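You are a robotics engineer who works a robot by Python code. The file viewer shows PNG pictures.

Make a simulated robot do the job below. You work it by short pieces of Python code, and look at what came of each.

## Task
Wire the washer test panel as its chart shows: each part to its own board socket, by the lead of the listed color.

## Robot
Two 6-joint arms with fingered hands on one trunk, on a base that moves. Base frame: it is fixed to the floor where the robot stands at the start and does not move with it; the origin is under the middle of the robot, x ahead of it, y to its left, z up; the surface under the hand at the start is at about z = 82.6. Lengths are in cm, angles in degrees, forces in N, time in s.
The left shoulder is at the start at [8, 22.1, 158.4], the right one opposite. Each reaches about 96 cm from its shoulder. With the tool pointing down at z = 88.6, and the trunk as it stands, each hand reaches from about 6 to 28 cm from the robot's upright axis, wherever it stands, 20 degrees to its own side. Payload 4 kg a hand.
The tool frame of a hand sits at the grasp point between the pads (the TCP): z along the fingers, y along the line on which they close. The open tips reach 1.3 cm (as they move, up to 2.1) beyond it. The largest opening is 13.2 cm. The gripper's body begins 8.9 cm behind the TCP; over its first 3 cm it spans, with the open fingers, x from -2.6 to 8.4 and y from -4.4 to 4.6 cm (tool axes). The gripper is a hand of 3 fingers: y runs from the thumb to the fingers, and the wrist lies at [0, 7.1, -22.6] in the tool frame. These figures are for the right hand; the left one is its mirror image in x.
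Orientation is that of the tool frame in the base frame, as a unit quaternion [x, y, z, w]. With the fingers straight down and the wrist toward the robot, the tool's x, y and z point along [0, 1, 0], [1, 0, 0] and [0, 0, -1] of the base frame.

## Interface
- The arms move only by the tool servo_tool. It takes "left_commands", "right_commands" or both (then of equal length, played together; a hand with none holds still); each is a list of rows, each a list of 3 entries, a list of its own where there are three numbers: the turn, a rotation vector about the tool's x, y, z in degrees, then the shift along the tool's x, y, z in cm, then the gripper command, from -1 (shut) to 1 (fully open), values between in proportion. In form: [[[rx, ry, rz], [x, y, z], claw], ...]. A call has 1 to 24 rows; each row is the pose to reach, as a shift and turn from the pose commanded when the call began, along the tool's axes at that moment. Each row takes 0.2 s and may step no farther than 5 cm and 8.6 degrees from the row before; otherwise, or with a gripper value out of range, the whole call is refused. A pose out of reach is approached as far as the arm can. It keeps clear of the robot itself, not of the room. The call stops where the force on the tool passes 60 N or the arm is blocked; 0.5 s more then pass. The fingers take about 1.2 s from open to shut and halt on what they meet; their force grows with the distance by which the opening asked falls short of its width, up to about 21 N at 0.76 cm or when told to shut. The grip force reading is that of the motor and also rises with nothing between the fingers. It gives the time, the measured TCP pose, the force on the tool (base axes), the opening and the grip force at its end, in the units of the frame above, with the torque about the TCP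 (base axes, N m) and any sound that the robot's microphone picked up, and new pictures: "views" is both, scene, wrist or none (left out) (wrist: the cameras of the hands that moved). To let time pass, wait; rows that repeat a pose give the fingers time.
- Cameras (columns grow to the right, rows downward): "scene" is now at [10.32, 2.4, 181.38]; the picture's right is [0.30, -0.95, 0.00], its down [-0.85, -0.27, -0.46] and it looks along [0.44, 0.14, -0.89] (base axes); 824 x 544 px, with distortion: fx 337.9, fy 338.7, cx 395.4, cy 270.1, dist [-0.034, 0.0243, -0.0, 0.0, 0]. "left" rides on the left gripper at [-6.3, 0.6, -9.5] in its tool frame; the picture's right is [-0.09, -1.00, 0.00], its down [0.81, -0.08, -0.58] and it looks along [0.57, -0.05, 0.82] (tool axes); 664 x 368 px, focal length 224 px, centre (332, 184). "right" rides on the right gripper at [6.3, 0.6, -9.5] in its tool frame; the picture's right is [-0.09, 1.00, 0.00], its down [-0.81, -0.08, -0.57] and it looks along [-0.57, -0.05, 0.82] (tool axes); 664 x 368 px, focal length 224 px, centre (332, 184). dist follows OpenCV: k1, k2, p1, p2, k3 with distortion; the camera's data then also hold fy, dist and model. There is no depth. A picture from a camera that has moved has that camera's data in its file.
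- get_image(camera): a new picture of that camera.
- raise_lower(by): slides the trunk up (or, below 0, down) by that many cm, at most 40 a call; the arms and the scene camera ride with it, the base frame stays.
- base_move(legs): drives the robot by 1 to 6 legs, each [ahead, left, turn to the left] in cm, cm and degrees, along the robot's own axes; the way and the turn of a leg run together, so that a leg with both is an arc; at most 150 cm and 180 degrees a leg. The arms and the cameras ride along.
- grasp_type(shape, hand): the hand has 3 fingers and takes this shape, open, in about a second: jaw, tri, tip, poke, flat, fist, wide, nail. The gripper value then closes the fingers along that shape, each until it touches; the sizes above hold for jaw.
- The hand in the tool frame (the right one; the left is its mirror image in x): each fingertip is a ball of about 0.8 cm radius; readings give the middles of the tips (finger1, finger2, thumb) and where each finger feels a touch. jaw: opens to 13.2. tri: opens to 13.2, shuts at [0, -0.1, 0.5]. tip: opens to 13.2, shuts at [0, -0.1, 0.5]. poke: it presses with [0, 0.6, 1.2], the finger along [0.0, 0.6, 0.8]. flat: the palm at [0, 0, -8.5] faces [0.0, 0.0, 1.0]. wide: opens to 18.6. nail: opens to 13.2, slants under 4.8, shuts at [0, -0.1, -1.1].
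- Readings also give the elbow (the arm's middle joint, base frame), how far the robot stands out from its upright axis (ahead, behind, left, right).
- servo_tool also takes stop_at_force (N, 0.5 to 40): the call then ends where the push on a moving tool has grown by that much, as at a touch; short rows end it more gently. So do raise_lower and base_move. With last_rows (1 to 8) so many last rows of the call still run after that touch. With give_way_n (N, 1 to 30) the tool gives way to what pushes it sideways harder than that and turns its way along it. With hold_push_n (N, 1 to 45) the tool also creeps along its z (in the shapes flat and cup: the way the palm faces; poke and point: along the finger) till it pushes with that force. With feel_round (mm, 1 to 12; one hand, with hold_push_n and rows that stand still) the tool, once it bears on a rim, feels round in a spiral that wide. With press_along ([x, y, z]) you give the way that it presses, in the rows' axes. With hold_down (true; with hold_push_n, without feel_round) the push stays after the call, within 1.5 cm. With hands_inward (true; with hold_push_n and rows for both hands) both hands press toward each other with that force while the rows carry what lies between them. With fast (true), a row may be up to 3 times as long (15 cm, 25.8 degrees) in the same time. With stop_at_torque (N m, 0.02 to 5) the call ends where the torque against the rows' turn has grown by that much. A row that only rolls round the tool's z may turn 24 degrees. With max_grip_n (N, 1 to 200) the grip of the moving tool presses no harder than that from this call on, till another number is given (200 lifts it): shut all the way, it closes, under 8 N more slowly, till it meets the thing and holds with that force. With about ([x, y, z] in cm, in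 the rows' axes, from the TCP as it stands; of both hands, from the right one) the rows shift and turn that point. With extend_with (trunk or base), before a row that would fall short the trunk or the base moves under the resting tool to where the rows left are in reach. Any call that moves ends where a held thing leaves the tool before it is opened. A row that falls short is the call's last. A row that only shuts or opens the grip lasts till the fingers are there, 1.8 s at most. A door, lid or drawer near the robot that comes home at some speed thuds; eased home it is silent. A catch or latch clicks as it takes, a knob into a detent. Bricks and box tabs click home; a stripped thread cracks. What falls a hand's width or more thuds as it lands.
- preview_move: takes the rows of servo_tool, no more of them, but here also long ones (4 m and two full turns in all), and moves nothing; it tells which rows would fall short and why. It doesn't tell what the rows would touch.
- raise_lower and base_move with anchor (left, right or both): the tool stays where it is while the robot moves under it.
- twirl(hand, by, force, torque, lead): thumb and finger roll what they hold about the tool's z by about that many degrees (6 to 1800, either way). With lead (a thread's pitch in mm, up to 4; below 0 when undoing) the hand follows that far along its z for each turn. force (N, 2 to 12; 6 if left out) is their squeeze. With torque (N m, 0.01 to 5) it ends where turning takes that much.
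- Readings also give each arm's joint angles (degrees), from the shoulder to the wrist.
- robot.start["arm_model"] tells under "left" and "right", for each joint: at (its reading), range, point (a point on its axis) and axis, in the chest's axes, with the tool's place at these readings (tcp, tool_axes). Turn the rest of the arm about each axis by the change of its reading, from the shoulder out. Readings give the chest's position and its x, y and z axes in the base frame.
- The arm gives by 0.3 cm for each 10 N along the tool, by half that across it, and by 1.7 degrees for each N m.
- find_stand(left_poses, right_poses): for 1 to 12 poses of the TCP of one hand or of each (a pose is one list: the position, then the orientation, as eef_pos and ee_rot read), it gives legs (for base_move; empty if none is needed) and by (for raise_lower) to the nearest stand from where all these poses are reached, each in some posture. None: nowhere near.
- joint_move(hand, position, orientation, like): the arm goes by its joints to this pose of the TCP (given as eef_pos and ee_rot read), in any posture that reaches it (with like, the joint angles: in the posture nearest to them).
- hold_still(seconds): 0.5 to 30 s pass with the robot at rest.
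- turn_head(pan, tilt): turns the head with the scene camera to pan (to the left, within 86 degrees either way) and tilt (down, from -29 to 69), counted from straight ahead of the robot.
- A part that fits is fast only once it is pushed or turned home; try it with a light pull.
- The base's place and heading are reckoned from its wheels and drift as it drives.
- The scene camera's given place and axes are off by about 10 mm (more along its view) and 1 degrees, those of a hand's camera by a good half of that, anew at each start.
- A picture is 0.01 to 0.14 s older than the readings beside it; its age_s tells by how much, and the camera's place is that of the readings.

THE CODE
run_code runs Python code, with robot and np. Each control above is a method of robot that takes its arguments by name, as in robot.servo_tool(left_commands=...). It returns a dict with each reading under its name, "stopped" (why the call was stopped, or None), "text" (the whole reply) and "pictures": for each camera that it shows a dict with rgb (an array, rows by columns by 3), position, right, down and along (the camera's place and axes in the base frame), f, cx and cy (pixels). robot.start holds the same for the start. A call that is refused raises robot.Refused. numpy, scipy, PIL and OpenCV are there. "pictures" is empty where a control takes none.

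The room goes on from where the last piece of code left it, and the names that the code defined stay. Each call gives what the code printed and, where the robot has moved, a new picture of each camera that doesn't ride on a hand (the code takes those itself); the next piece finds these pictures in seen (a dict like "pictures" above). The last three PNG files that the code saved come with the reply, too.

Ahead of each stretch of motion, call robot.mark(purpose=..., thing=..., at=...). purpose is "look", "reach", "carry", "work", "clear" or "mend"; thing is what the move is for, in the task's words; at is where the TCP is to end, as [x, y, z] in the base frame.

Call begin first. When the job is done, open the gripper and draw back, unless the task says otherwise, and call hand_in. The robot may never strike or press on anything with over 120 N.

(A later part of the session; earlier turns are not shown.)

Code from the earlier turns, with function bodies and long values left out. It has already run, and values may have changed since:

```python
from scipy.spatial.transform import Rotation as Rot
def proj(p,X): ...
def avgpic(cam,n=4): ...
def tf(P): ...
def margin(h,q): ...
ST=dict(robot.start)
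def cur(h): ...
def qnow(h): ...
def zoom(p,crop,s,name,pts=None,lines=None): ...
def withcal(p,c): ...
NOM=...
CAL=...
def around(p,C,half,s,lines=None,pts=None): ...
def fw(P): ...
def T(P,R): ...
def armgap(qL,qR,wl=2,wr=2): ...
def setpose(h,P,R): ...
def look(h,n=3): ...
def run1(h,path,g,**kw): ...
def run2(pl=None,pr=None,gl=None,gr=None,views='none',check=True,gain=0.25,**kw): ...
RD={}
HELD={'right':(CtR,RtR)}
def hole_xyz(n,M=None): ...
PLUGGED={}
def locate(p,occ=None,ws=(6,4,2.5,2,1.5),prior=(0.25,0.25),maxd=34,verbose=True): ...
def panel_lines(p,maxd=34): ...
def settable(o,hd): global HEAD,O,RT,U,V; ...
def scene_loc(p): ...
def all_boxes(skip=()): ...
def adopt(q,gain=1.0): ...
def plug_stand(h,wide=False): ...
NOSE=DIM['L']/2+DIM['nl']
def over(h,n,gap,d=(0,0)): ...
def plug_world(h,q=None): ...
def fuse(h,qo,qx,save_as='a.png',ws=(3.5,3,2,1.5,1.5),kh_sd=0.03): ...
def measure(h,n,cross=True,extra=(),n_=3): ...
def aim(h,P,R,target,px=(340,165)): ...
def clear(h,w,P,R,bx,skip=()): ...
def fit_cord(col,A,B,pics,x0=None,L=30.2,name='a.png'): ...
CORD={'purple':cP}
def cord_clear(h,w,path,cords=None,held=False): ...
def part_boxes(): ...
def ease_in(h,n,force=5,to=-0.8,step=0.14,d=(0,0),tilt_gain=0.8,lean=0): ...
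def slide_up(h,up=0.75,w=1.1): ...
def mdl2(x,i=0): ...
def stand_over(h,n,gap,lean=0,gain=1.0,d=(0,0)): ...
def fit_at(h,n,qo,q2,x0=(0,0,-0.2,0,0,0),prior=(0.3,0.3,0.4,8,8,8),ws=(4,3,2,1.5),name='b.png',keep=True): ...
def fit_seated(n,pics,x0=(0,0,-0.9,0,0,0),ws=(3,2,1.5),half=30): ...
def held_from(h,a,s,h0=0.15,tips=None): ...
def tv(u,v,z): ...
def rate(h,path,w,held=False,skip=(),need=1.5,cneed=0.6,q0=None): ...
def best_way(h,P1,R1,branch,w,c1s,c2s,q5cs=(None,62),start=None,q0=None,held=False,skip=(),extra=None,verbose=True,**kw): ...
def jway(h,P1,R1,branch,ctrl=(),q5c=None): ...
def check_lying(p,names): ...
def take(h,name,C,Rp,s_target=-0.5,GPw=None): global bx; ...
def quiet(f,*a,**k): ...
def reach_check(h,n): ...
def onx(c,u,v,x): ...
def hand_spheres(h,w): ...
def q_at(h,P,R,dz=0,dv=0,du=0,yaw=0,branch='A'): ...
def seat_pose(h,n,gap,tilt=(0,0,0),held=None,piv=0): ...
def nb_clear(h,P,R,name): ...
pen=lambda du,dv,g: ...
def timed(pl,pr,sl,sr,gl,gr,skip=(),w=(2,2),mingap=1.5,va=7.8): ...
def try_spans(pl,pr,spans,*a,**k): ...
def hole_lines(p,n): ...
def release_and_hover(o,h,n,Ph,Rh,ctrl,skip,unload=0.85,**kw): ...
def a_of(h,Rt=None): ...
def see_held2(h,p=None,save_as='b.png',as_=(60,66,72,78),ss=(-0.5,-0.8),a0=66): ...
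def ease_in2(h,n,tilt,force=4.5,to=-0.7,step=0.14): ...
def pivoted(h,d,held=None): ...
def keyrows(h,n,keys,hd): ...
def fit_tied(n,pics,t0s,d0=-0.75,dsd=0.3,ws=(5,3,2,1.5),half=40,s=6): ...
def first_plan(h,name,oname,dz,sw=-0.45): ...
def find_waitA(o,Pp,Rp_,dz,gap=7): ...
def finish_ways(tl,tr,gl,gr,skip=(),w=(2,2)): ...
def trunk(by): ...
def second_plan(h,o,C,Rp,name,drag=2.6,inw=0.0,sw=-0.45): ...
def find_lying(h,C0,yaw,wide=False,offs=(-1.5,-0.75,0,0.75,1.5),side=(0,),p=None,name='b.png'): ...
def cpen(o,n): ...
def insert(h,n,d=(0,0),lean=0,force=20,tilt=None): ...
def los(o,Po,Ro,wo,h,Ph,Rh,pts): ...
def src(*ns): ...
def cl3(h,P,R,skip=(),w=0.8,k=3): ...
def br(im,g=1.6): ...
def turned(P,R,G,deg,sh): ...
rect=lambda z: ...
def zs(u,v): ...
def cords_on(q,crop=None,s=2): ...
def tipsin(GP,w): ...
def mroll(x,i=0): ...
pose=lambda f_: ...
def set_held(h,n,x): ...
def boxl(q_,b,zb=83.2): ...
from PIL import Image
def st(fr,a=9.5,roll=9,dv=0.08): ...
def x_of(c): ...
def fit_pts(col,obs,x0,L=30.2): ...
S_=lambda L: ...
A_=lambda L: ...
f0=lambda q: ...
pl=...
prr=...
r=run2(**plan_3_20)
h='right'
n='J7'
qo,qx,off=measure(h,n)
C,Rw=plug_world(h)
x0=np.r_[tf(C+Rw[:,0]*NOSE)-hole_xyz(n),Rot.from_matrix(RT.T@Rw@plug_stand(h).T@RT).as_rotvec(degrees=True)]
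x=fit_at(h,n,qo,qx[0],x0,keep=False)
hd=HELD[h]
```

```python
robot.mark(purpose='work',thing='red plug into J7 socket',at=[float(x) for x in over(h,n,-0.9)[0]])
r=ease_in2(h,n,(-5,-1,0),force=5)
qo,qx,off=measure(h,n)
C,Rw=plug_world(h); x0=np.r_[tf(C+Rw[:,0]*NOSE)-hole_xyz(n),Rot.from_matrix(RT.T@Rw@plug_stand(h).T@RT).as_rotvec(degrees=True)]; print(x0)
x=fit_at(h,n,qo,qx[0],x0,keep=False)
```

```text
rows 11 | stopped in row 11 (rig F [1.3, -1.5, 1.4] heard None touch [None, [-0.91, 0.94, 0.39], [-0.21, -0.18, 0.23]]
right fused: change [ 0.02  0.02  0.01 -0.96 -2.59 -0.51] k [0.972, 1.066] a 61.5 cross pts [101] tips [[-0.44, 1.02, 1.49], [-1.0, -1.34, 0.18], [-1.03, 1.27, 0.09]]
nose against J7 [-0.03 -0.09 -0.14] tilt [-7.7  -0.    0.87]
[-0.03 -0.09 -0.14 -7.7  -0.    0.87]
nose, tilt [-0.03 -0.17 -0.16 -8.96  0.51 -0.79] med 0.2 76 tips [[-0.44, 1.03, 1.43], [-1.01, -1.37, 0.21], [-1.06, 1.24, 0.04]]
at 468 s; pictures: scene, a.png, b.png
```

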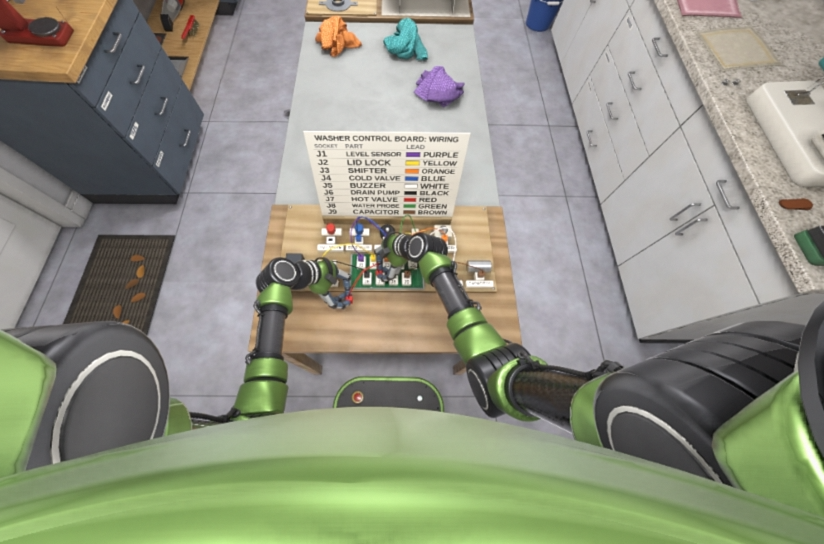

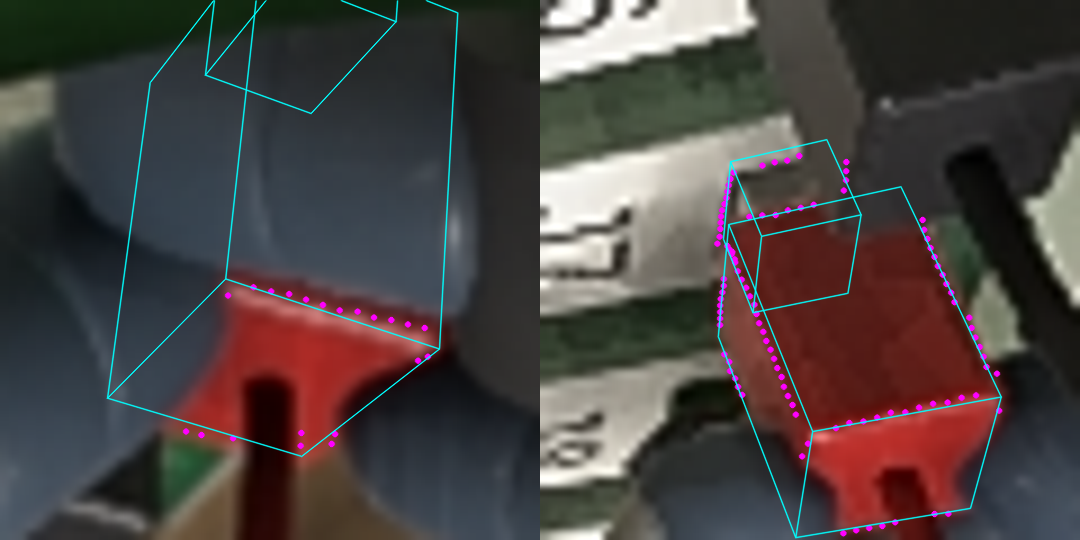

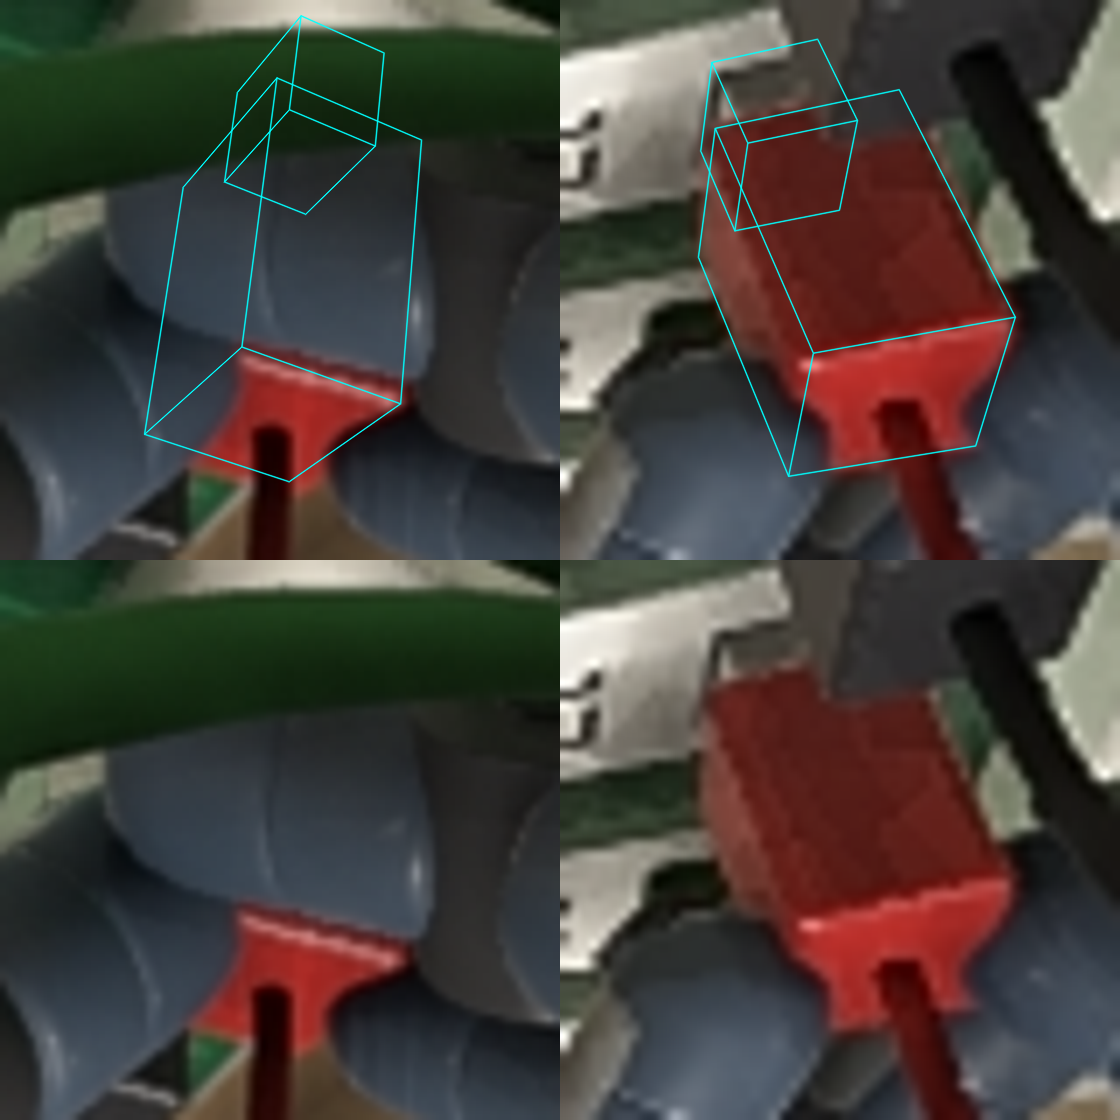

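```python
set_held(h,n,(x+x0)/2); hd=HELD[h]
keys=[(0,-0.15,-8.3,0,0.2,0,-0.12),(2,-0.45,-5.5,2,0,0,-0.11),(6,-0.8,-3,13,0,0.5,-0.1)]
rows=keyrows(h,n,keys,hd)
P,R=cur(h); print(tf(P),[tf(x_[0]).round(2).tolist() for x_ in rows],[nb_clear(h,*x_,'plJ8') for x_ in rows],q_at(h,*rows[-1]).round(0))
r=run1(h,rows,-1,stop_at_force=14,gain=0.0)
print(r['stopped'],'F',RT.T@np.array(r[h+'_contact_force']),'tips',r[h+'_fingertips'],'touch',r.get(h+'_touch'),r.get('heard'))
qo,qx,off=measure(h,n)
C,Rw=plug_world(h); x0=np.r_[tf(C+Rw[:,0]*NOSE)-hole_xyz(n),Rot.from_matrix(RT.T@Rw@plug_stand(h).T@RT).as_rotvec(degrees=True)]; print(x0)
x=fit_at(h,n,qo,qx[0],x0,keep=False); print(nb_clear(h,*cur(h),'plJ8'))
```

```text
[22.59  1.71 88.63] [[22.61, 1.65, 88.48], [22.6, 1.57, 88.34], [22.6, 1.55, 88.27], [22.6, 1.53, 88.2], [22.6, 1.5, 88.13], [22.6, 1.48, 88.06]] [0.51, 0.34, 0.34, 0.34, 0.34, 0.35] [-24.   6.   0.  71.  26. -40. 162.]
None F [0.96 2.95 9.8 ] tips [[1.2, 0.01, 0.05], [-1.26, 1.3, 0.41], [0.0, -0.93, 0.23]] touch [None, [-0.89, 0.84, 0.38], [-0.24, -0.38, 0.28]] None
right fused: change [ 0.03  0.08 -0.22 -1.77  5.04 -0.2 ] k [0.965, 1.032] a 65.9 cross pts [93] tips [[-0.69, 0.93, 1.68], [-1.2, -1.41, 0.22], [-1.11, 1.16, 0.22]]
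nose against J7 [ 0.18 -1.09 -0.62] tilt [-11.19   0.5    1.75]
[  0.18  -1.09  -0.62 -11.19   0.5    1.75]
nose, tilt [  0.15  -1.06  -0.6  -11.34   4.48  -2.82] med 0.21 66 tips [[-0.73, 0.87, 1.65], [-1.06, -1.6, 0.37], [-1.16, 0.96, 0.18]]
0.04
at 470 s; pictures: scene, a.png, b.png
```

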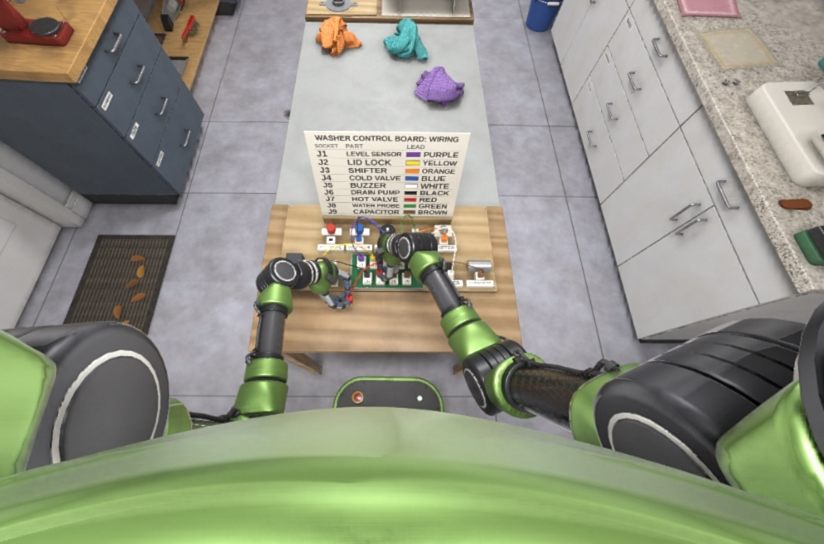

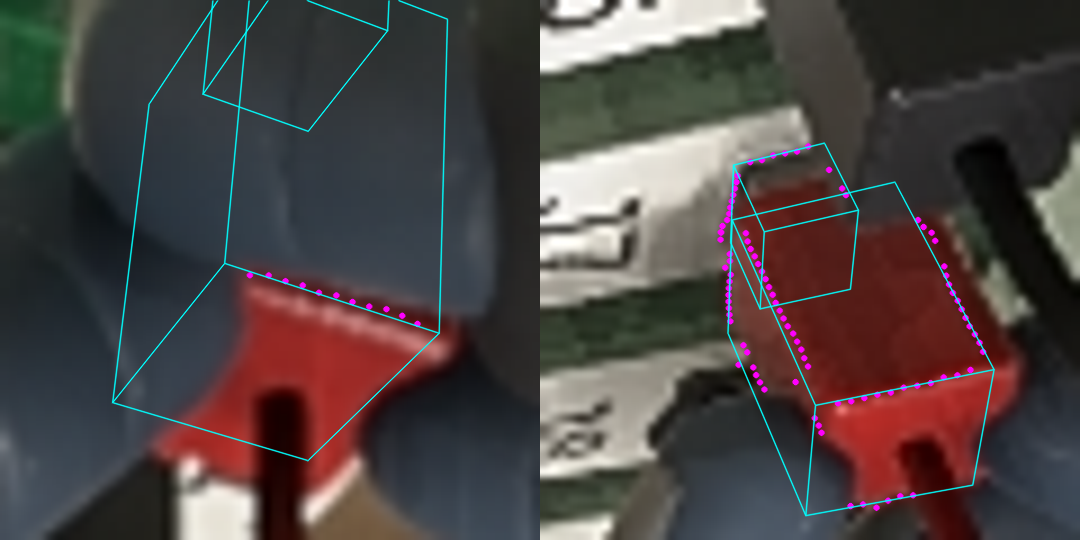

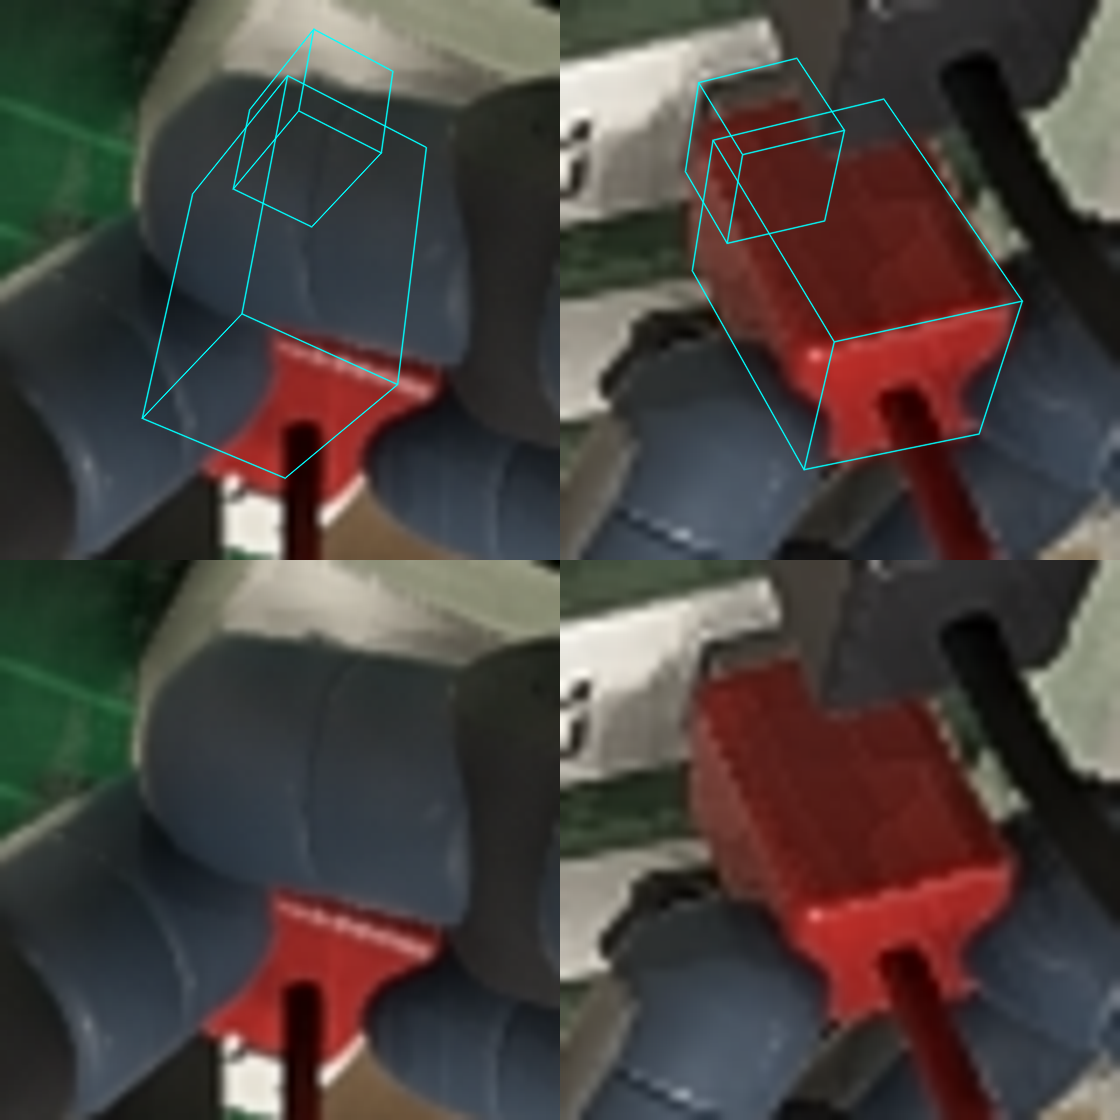

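```python
print('belief',tf(cur(h)[0]),'reading',tf(RD[h][0]),'planned',tf(rows[-1][0]),'cam',tf(qo['tcp'][0]),'left',tf(cur('left')[0]),tf(RD['left'][0]))
im=fit_tied(n,[qx[0]],[(-3,0,0),(-8,0,0),(-12,0,0)],d0=-0.4,half=40,s=7)
Image.fromarray(np.hstack([im,around(qx[0],fw(hole_xyz(n)+[0,0,1.5]),40,7)])).save('a.png')
Image.fromarray(zoom(qo,(0,0,664,368),2,None,lines=panel_lines(qo) if False else [])).save('b.png')
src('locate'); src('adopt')
```

```text
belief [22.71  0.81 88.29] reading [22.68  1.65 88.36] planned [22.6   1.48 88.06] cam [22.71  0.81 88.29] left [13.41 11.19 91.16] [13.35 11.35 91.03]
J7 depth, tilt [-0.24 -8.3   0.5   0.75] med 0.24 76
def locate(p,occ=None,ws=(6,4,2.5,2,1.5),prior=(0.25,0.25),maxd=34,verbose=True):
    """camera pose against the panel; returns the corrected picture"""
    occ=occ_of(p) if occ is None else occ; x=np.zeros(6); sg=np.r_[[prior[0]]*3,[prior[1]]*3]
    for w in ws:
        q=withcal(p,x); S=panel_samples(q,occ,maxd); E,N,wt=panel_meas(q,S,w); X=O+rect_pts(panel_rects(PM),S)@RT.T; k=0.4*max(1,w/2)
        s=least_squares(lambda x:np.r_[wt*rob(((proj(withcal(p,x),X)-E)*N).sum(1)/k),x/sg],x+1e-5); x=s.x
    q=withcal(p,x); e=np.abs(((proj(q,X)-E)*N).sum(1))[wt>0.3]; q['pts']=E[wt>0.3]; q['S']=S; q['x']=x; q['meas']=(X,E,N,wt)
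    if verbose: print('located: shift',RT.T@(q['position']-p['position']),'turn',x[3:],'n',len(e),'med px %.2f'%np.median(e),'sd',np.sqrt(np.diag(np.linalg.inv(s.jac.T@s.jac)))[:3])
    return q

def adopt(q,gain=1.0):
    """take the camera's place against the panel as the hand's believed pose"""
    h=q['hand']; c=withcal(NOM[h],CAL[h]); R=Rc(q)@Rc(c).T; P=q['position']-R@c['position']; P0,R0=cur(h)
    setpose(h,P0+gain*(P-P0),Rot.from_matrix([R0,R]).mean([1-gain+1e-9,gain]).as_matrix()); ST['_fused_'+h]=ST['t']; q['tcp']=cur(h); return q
at 470 s; pictures: a.png, b.png
```

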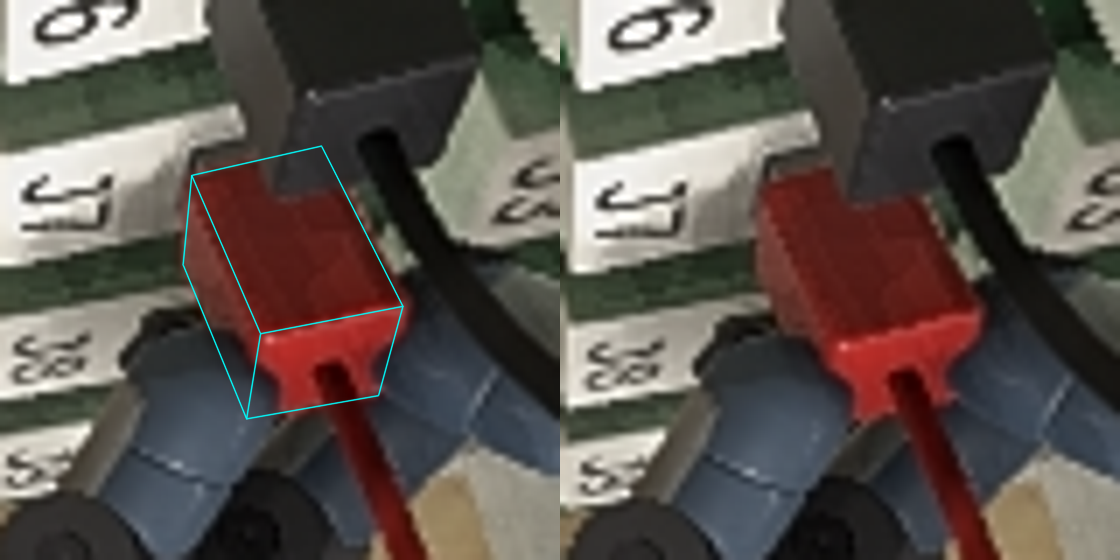

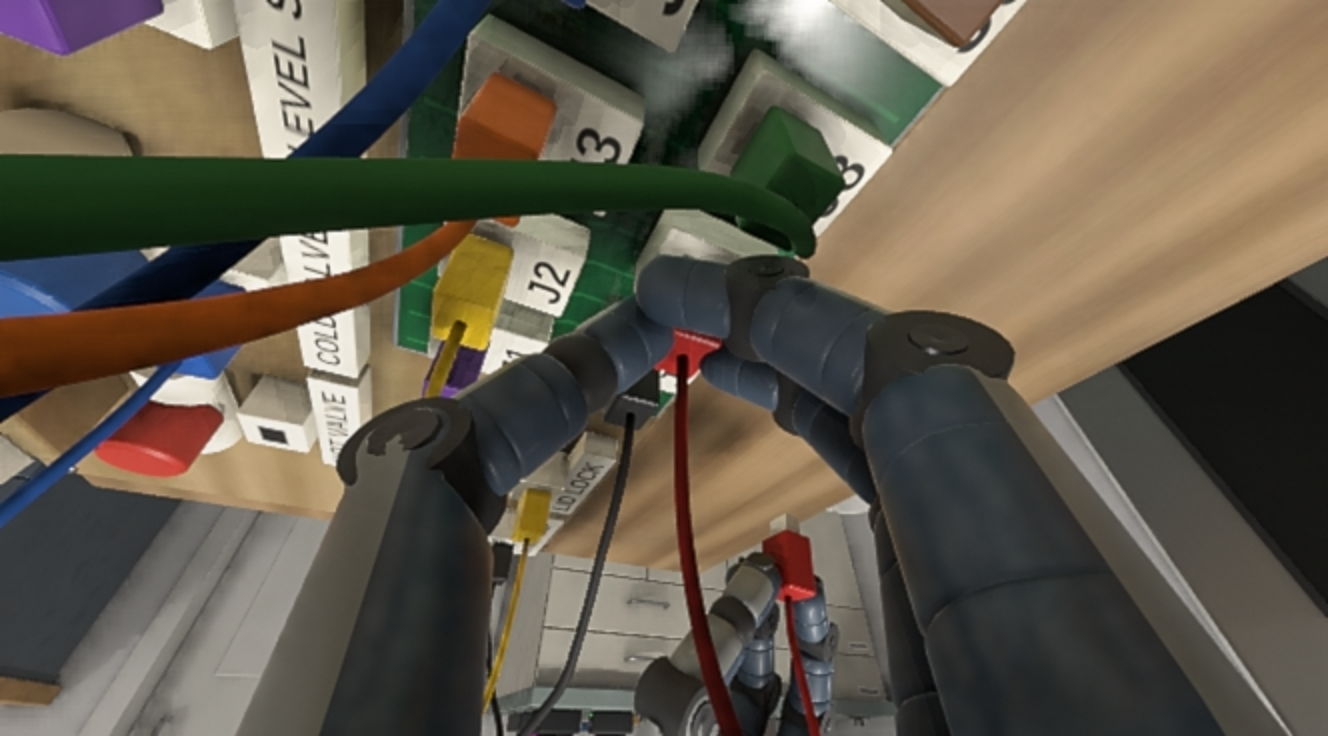

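```python
setpose(h,*RD[h]); ST['_fused_'+h]=None
q_=look(h)
best=[]
for dv in (0,-0.15,0.15):
  for dzz in (0,0.15):
    q2=dict(q_); q2['position']=q_['position']+tv(0,dv,dzz)
    q3=locate(q2,ws=(3,2.5,2,1.5),prior=(0.15,0.25),verbose=False); X,E,N,wt=q3['meas']; e=np.abs(((proj(q3,X)-E)*N).sum(1))[wt>0.3]
    best.append(((e<0.5).sum(),q3)); print((RT.T@(q3['position']-q_['position'])).round(2),q3['x'][3:].round(2),len(e),(e<0.5).sum(),round(np.median(e),2))
qo=adopt(max(best,key=lambda b:b[0])[1]); print(tf(cur(h)[0]))
im=fit_tied(n,[qo,qx[0]],[(-3,0,0),(-8,0,0),(-12,0,0)],d0=-0.3,half=40,s=7)
Image.fromarray(im).save('a.png'); print(nb_clear(h,*cur(h),'plJ8'))
```

```text
[-0.03  0.02  0.09] [ 0.17 -0.11  0.18] 115 104 0.2
[-0.03  0.02  0.09] [ 0.17 -0.1   0.18] 115 104 0.2
[-0.02  0.02  0.09] [ 0.16 -0.1   0.18] 116 105 0.21
[-0.02  0.02  0.09] [ 0.17 -0.1   0.18] 115 104 0.2
[-0.03  0.02  0.09] [ 0.17 -0.11  0.17] 115 104 0.2
[-0.03  0.02  0.09] [ 0.18 -0.1   0.17] 115 104 0.19
[22.65  1.63 88.41]
J7 depth, tilt [-0.28 -6.97  1.27  0.41] med 0.31 71
0.68
at 470 s; pictures: a.png
```

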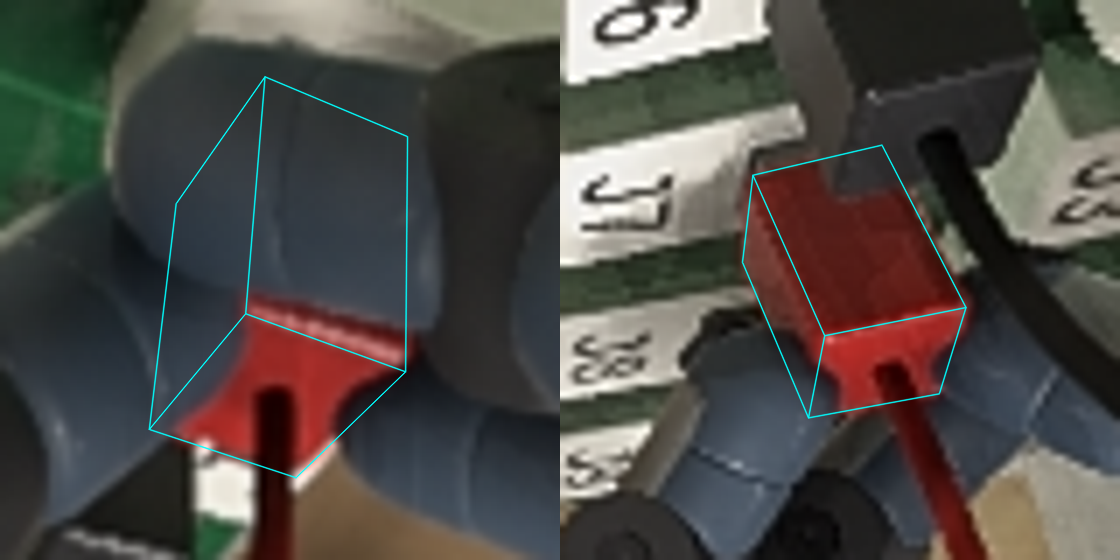

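```python
P,R=cur(h); n_=7
rows=[(P+tv(0,-0.1,0)*min(1,i/2)+[0,0,-1.05*i/n_],R) for i in range(1,n_+1)]
r=run1(h,rows,-1,stop_at_force=11,gain=0.0)
print(r['stopped'],'F',RT.T@np.array(r[h+'_contact_force']),'tips',r[h+'_fingertips'],'touch',r.get(h+'_touch'),r.get('heard'))
def relocate(h):
    setpose(h,*RD[h]); ST['_fused_'+h]=None; q_=look(h); q3=locate(q_,ws=(3,2.5,2,1.5),prior=(0.15,0.25),verbose=True); return adopt(q3)
qo=relocate(h); ql=relocate('left')
im=fit_tied(n,[qo,ql],[(-3,0,0),(-8,0,0),(0,0,0)],d0=-0.7,half=40,s=7)
Image.fromarray(im).save('a.png'); print(tf(cur(h)[0]),nb_clear(h,*cur(h),'plJ8'))
```

```text
None F [-1.2   1.75 20.  ] tips [[1.15, -0.15, 0.04], [-1.17, 1.37, 0.49], [-0.08, -0.8, 0.08]] touch [[1.66, 2.12, -0.5], [-0.91, 1.01, 0.43], [-0.14, -0.33, 0.19]] snap
located: shift [0.05 0.04 0.12] turn [ 0.17 -0.07  0.25] n 117 med px 0.17 sd [0.02 0.02 0.01]
located: shift [-0.   -0.08  0.18] turn [-0.17  0.05 -0.15] n 80 med px 0.18 sd [0.05 0.05 0.06]
J7 depth, tilt [-0.81 -2.3  -2.97  0.24] med 0.23 62
[22.7   1.54 87.82] 0.19
at 472 s; pictures: scene, a.png
```

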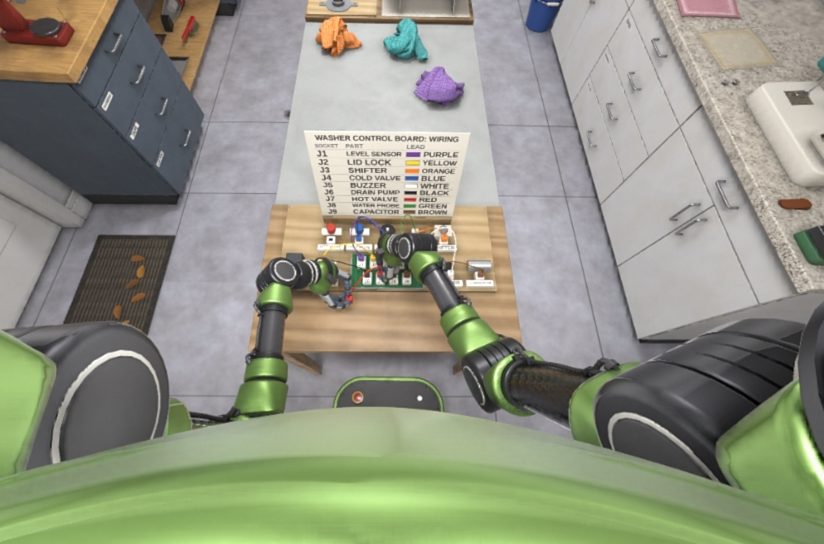

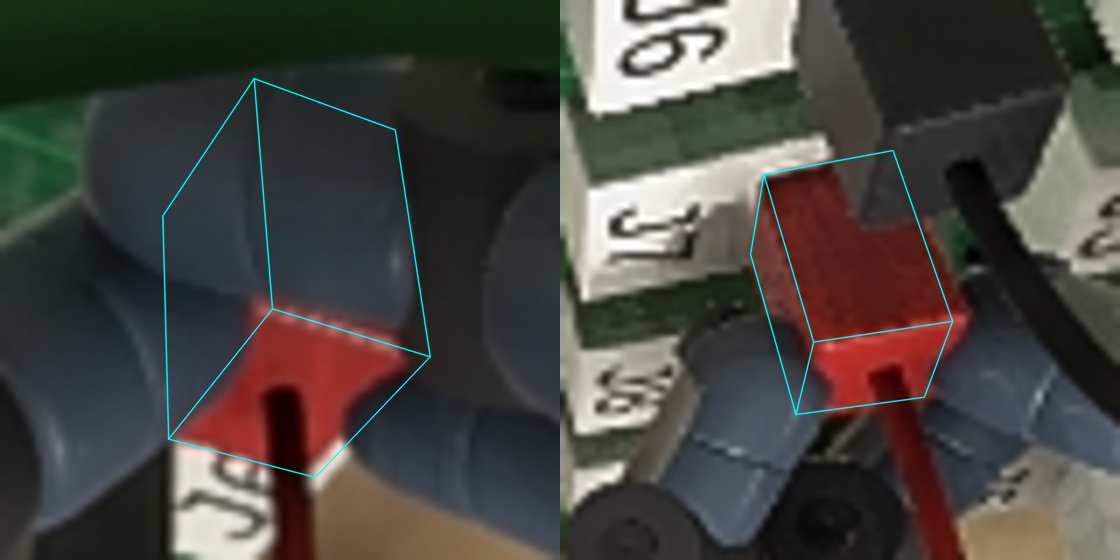

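```python
PLUGGED['J7']='red'; bx=all_boxes()
P,R=cur(h)
robot.mark(purpose='clear',thing='red plug in J7 socket',at=[float(x) for x in P+[0,0,1.6]])
r=run1(h,[(P+tv(0,0.03,0.55),R),(P+tv(0,0.05,1.0),R)],-1,gain=0.0); print('F',RT.T@np.array(r[h+'_contact_force']),r.get(h+'_touch'),tf(RD[h][0]))
setpose(h,*RD[h]); P,R=cur(h)
r=run1(h,[(P+tv(0,0.02,0.15),R),(P+tv(0,0.04,0.45),R),(P+tv(0,0.05,0.7),R)],-1,gain=0.0,max_grip_n=3); print('F',RT.T@np.array(r[h+'_contact_force']),r[h+'_fingertips'],r.get(h+'_touch'),r.get('heard'))
qo=relocate(h); ql=relocate('left')
im=fit_tied(n,[qo,ql],[(-3,0,0),(0,0,0)],d0=-0.8,half=40,s=7)
Image.fromarray(im).save('a.png'); print(tf(cur(h)[0]),nb_clear(h,*cur(h),'plJ8'))
Image.fromarray(np.vstack([zoom(qo,(0,0,664,368),1.5,None),zoom(ql,(0,0,664,368),1.5,None)])).save('b.png')
P,R=cur(h); print([tf(P+R@np.array(t)).round(2) for t in ST[h+'_fingertips']])
```

```text
!! pose off right [-0.29 -0.08 -0.76]
F [2.15 1.62 1.1 ] [None, [-0.86, 0.95, 0.43], [-0.1, -0.2, 0.19]] [22.44  1.44 88.06]
F [-0.47 -0.95  2.4 ] [[1.2, 0.93, 0.42], [-1.11, 1.08, 0.5], [0.02, -0.97, 0.29]] [None, [-0.88, 0.8, 1.13], [-0.1, -0.43, 0.92]] None
located: shift [-0.02  0.09  0.04] turn [ 0.05 -0.17  0.3 ] n 134 med px 0.20 sd [0.03 0.02 0.02]
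located: shift [ 0.09 -0.06  0.05] turn [-0.12  0.03 -0.2 ] n 94 med px 0.21 sd [0.04 0.05 0.05]
J7 depth, tilt [-0.8  -2.39 -3.85 -0.03] med 0.31 75
[22.47  1.53 88.82] 0.91
[array([22.23,  0.15, 88.1 ]), array([20.92,  1.99, 88.6 ]), array([23.27,  2.08, 88.54])]
at 475 s; pictures: scene, a.png, b.png
```

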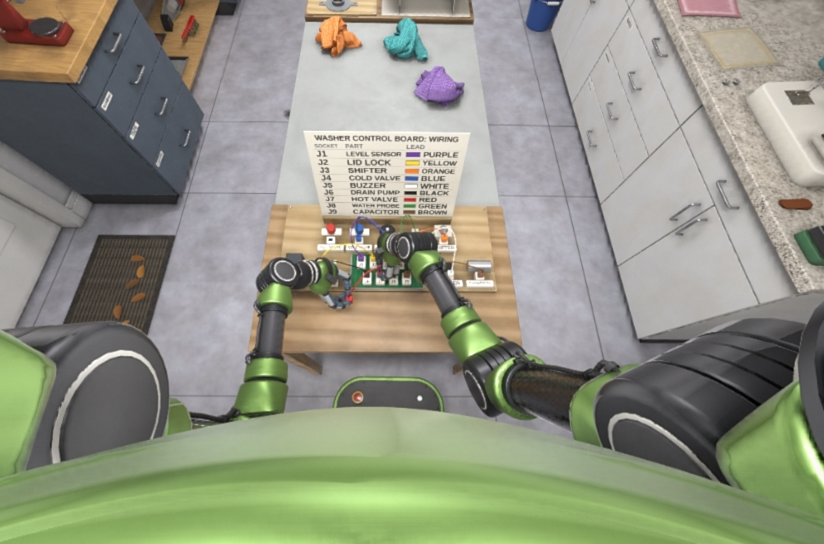

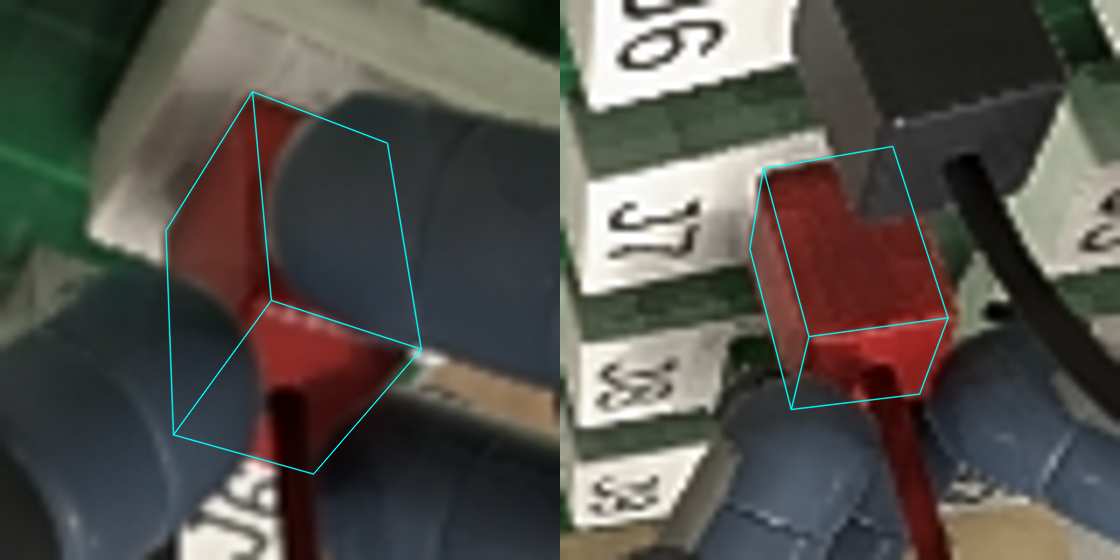

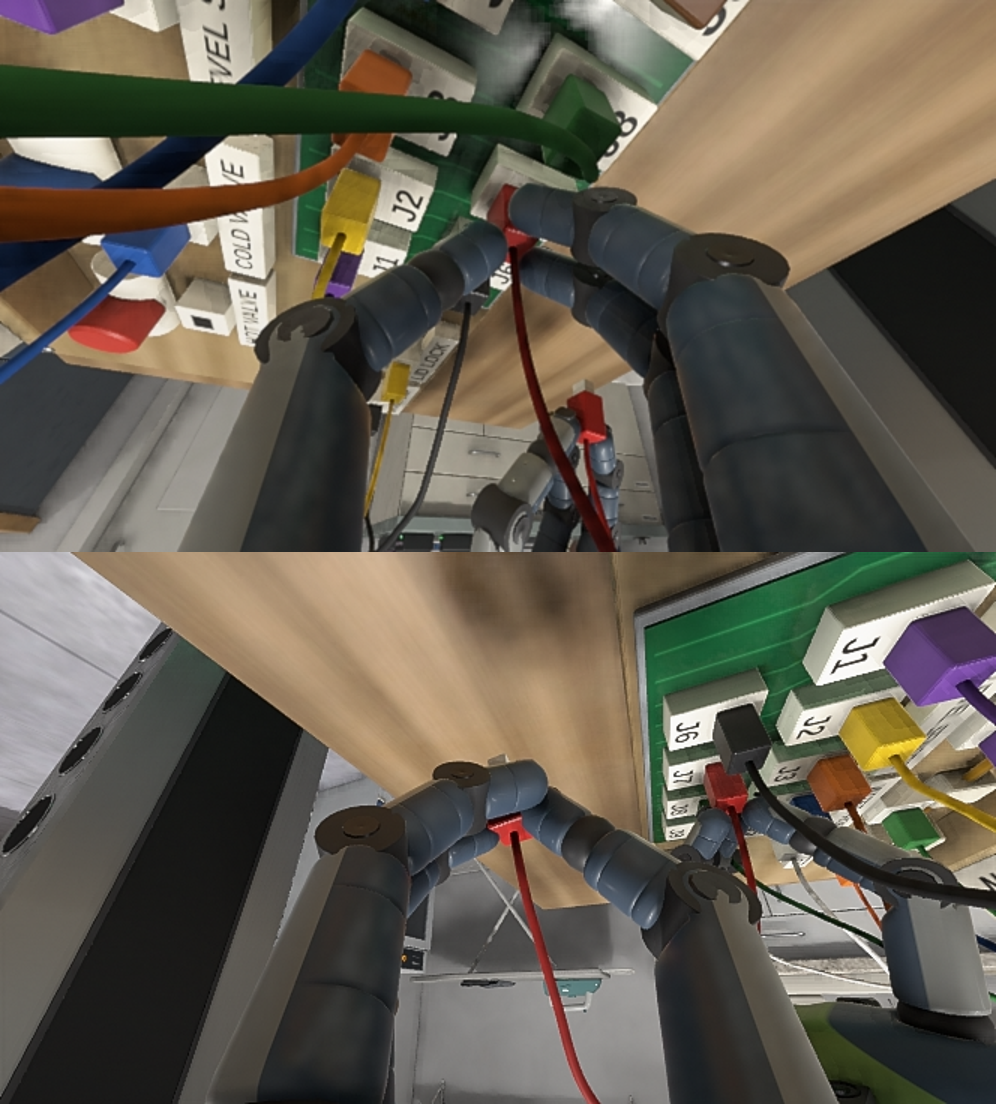

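```python
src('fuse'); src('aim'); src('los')
see_held2('left',p=ql,save_as=None,ss=(-0.8,-1.0),a0=65)
fuse('left',ql,[qo])
C,Rw=plug_world('left'); rear=tf(C-Rw[:,0]*1.15); print('rear',rear,'a',a_of('left'),'tilt',Rot.from_matrix(RT.T@Rw@plug_stand('left').T@RT).as_rotvec(degrees=True))
sc2=scene_loc(avgpic('scene',3))
c,xr=fit_cord('red',np.array([22.1,2,87.9]),rear,[qo,ql],name='b.png'); CORD['red']=c; print([c[i].round(1).tolist() for i in range(0,61,6)])
```

```text
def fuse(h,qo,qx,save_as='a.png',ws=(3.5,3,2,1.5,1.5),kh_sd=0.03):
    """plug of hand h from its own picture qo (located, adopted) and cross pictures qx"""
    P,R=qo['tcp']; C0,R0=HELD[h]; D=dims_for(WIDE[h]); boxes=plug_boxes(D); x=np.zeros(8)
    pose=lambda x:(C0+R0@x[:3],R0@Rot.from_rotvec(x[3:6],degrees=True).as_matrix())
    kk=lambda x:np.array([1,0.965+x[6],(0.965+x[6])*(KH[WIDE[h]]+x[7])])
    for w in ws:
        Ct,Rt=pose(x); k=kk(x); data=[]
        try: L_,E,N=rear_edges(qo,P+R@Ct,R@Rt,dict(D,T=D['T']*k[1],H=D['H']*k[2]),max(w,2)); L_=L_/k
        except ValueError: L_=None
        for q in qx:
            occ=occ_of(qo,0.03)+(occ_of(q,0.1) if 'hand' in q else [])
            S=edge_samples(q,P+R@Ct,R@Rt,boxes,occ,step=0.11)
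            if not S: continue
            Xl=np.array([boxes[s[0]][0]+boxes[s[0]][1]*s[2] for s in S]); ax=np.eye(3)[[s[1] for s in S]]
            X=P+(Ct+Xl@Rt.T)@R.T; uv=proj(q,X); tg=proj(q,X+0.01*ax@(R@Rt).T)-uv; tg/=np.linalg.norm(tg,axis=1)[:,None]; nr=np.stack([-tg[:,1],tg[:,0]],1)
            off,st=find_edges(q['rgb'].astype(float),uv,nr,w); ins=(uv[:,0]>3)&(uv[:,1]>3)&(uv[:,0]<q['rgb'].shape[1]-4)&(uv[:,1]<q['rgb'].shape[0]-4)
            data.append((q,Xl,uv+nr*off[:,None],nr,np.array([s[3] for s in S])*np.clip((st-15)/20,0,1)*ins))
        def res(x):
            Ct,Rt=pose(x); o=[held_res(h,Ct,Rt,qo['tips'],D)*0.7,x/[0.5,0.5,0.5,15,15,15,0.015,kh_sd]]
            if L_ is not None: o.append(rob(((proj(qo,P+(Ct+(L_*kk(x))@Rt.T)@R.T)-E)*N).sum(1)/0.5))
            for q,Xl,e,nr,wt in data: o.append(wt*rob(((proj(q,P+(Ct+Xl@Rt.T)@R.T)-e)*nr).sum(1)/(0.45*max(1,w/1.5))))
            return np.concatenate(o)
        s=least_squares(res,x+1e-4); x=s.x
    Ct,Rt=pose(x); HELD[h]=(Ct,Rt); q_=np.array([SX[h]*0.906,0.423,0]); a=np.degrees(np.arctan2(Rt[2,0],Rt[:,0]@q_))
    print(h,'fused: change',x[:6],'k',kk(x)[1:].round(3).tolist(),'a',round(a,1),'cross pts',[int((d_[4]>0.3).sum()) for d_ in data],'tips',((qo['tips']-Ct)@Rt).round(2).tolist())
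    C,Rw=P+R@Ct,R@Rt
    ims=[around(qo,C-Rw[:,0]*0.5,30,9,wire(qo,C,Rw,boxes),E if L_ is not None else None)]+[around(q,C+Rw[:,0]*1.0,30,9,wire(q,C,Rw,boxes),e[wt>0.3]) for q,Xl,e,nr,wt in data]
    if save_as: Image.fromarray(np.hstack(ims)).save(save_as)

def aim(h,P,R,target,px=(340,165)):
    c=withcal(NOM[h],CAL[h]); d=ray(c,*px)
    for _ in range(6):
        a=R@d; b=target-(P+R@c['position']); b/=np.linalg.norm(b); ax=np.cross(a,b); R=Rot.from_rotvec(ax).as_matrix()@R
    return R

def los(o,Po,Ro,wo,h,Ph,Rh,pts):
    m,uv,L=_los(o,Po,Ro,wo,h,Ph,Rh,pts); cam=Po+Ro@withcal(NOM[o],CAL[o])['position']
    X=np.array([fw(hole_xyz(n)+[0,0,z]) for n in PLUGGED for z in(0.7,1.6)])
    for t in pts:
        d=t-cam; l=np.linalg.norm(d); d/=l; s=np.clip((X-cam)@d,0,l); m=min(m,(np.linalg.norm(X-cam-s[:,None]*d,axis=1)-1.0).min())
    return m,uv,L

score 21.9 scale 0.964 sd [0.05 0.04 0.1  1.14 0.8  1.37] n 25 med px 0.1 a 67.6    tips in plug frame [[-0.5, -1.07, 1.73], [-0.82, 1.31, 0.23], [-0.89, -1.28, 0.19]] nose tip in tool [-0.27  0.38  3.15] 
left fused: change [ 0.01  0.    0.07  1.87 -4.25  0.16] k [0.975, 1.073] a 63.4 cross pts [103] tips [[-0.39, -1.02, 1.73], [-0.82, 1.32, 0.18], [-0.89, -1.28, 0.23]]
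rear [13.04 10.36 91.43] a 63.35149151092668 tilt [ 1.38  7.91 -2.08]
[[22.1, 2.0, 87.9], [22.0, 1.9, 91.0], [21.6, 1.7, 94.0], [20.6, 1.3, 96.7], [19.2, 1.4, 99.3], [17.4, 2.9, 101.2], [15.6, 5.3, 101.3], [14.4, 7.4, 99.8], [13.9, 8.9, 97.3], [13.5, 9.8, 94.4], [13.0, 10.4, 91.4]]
at 475 s; pictures: a.png, b.png
```

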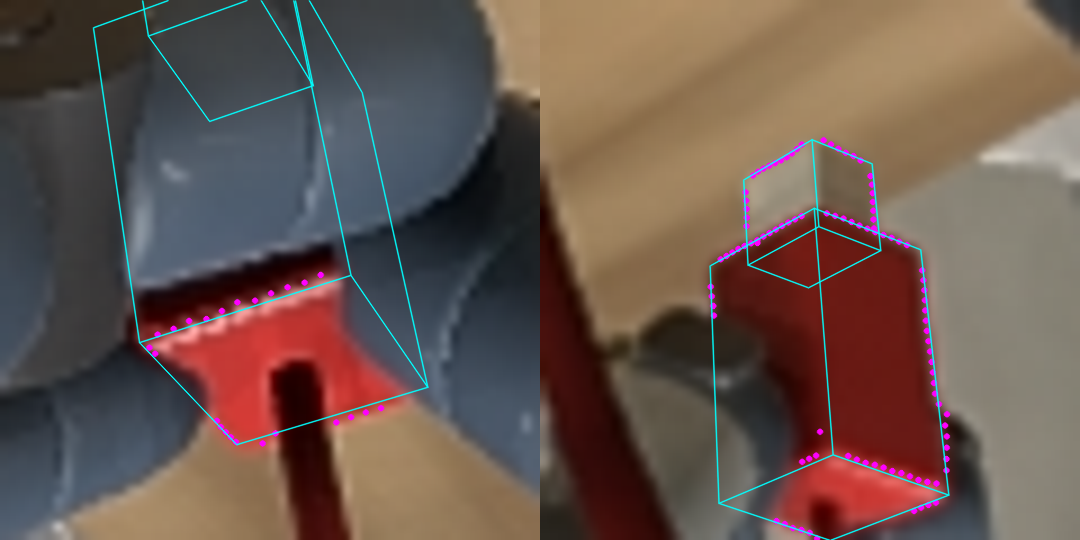

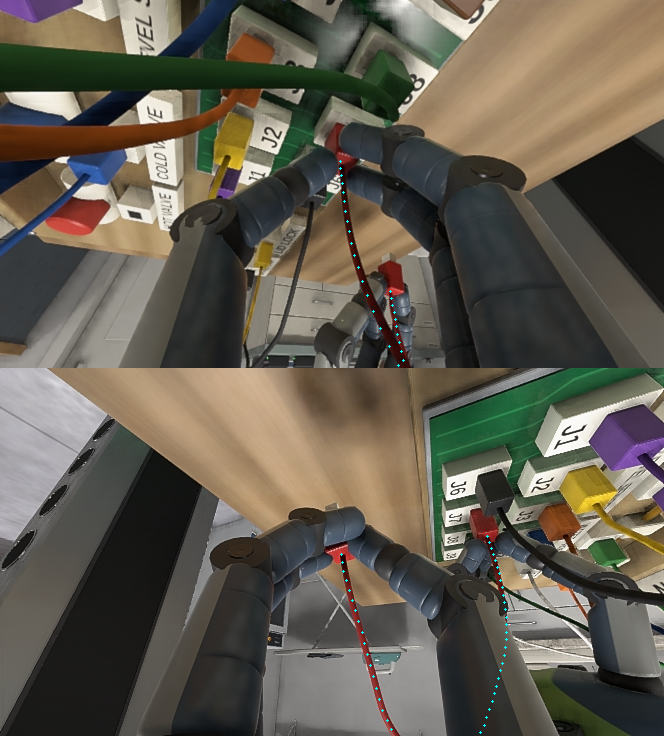

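```python
h='left'; n='hot'; o='right'
Ph,Rh=seat_pose(h,n,1.5,(0,-2,0)); qh=q_at(h,Ph,Rh,dz=-3); print(tf(Ph),qh.round(0))
base=fw(hole_xyz(n)); pts=[base+[0,0,z_] for z_ in (0.05,1.0,2.0,3.2)]
P0,R0=cur(o); res=[]
allc=np.vstack([np.array([fw(x_) for x_ in c]) for k,c in CORD.items() if k!='red'])
def cord_los(cam):
    m=9
    for t in pts[:3]:
        d=t-cam; l=np.linalg.norm(d); d=d/l; s=np.clip((allc-cam)@d,0.5,l); dist=np.linalg.norm(allc-cam-s[:,None]*d,axis=1)-0.15; m=min(m,(dist*l/s).min())
    return m
keep_red=CORD.pop('red')
for du in (-9,-7,-5,-2,0):
  for dv in (-3,0,3,6):
    for dz_ in (2,4,6,9,12):
      P=P0+tv(du,dv,dz_)
      for px in (None,(200,190),(230,130),(340,120),(335,290)):
        R=aim(o,P,R0,base,px) if px else R0; q=q_at(o,P,R,dz=-3)
        if q is None or margin(o,q)<4: continue
        m,uv,L=los(o,P,R,1.9,h,Ph,Rh,pts); cam=P+R@withcal(NOM[o],CAL[o])['position']; cm=cord_los(cam); ang=np.degrees(Rot.from_matrix(R0.T@R).magnitude())
        cl=clear(o,1.9,*T(P,R),bx)[0][1][0]; cc=cord_clear(o,1.9,[(P,R)])[0][0]; ag=armgap(qh,q,1,1.9)
        c=L*0.3+0.12*np.linalg.norm([du,dv,dz_])+0.05*ang+20*max(0,0.3-m)+4*max(0,0.9-cm)+5*max(0,3-ag)+5*max(0,2-cl)+2*max(0,1.5-cc)+(50 if not(60<uv[0]<604 and 30<uv[1]<338) else 0)
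        res.append((round(c,1),du,dv,dz_,px,round(m,2),round(cm,1),uv.round(0).tolist(),round(L,1),round(ag,1),round(ang),cl,cc,round(margin(o,q)),P,R))
res.sort(key=lambda x:x[0])
for x_ in res[:10]: print([float(v) if isinstance(v,np.floating) else v for v in x_[:14]])
CORD['red']=keep_red
```

```text
[34.67 18.81 90.06] [ 14.  17.   0.  60.  59. -58. 123.]
[10.0, 0, -3, 4, None, 0.53, 2.3, [152.0, 209.0], 31.2, 18.4, 0, 3.4, 1.5, 7]
[10.2, -2, -3, 4, None, 0.88, 4.5, [129.0, 204.0], 31.8, 19.1, 0, 3.85, 2.5, 6]
[10.3, -5, -3, 2, None, 0.88, 1.1, [77.0, 214.0], 32.0, 19.8, 0, 2.84, 3.1, 5]
[10.5, 0, -3, 6, None, 0.66, 3.1, [161.0, 194.0], 32.2, 19.1, 0, 5.39, 2.5, 5]
[10.7, -2, -3, 2, None, 0.88, 4.1, [117.0, 221.0], 30.9, 18.5, 0, 1.9, 1.3, 8]
[10.7, -2, -3, 6, None, 0.88, 4.5, [140.0, 189.0], 32.8, 19.8, 0, 5.71, 3.8, 4]
[11.0, 0, 0, 2, None, 0.83, 4.4, [137.0, 211.0], 27.7, 15.1, 0, 1.55, 1.4, 4]
[11.0, 0, 0, 4, (230, 130), 0.88, 3.4, [223.0, 140.0], 30.6, 16.8, 26, 2.71, 2.4, 27]
[11.1, 0, 3, 4, (230, 130), 0.88, 2.3, [222.0, 140.0], 28.4, 14.3, 24, 2.7, 1.1, 6]
[11.2, 0, 0, 6, (230, 130), 0.88, 4.2, [224.0, 140.0], 31.4, 17.2, 21, 4.82, 3.4, 13]
at 475 s; pictures: none, as the robot has not moved
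```

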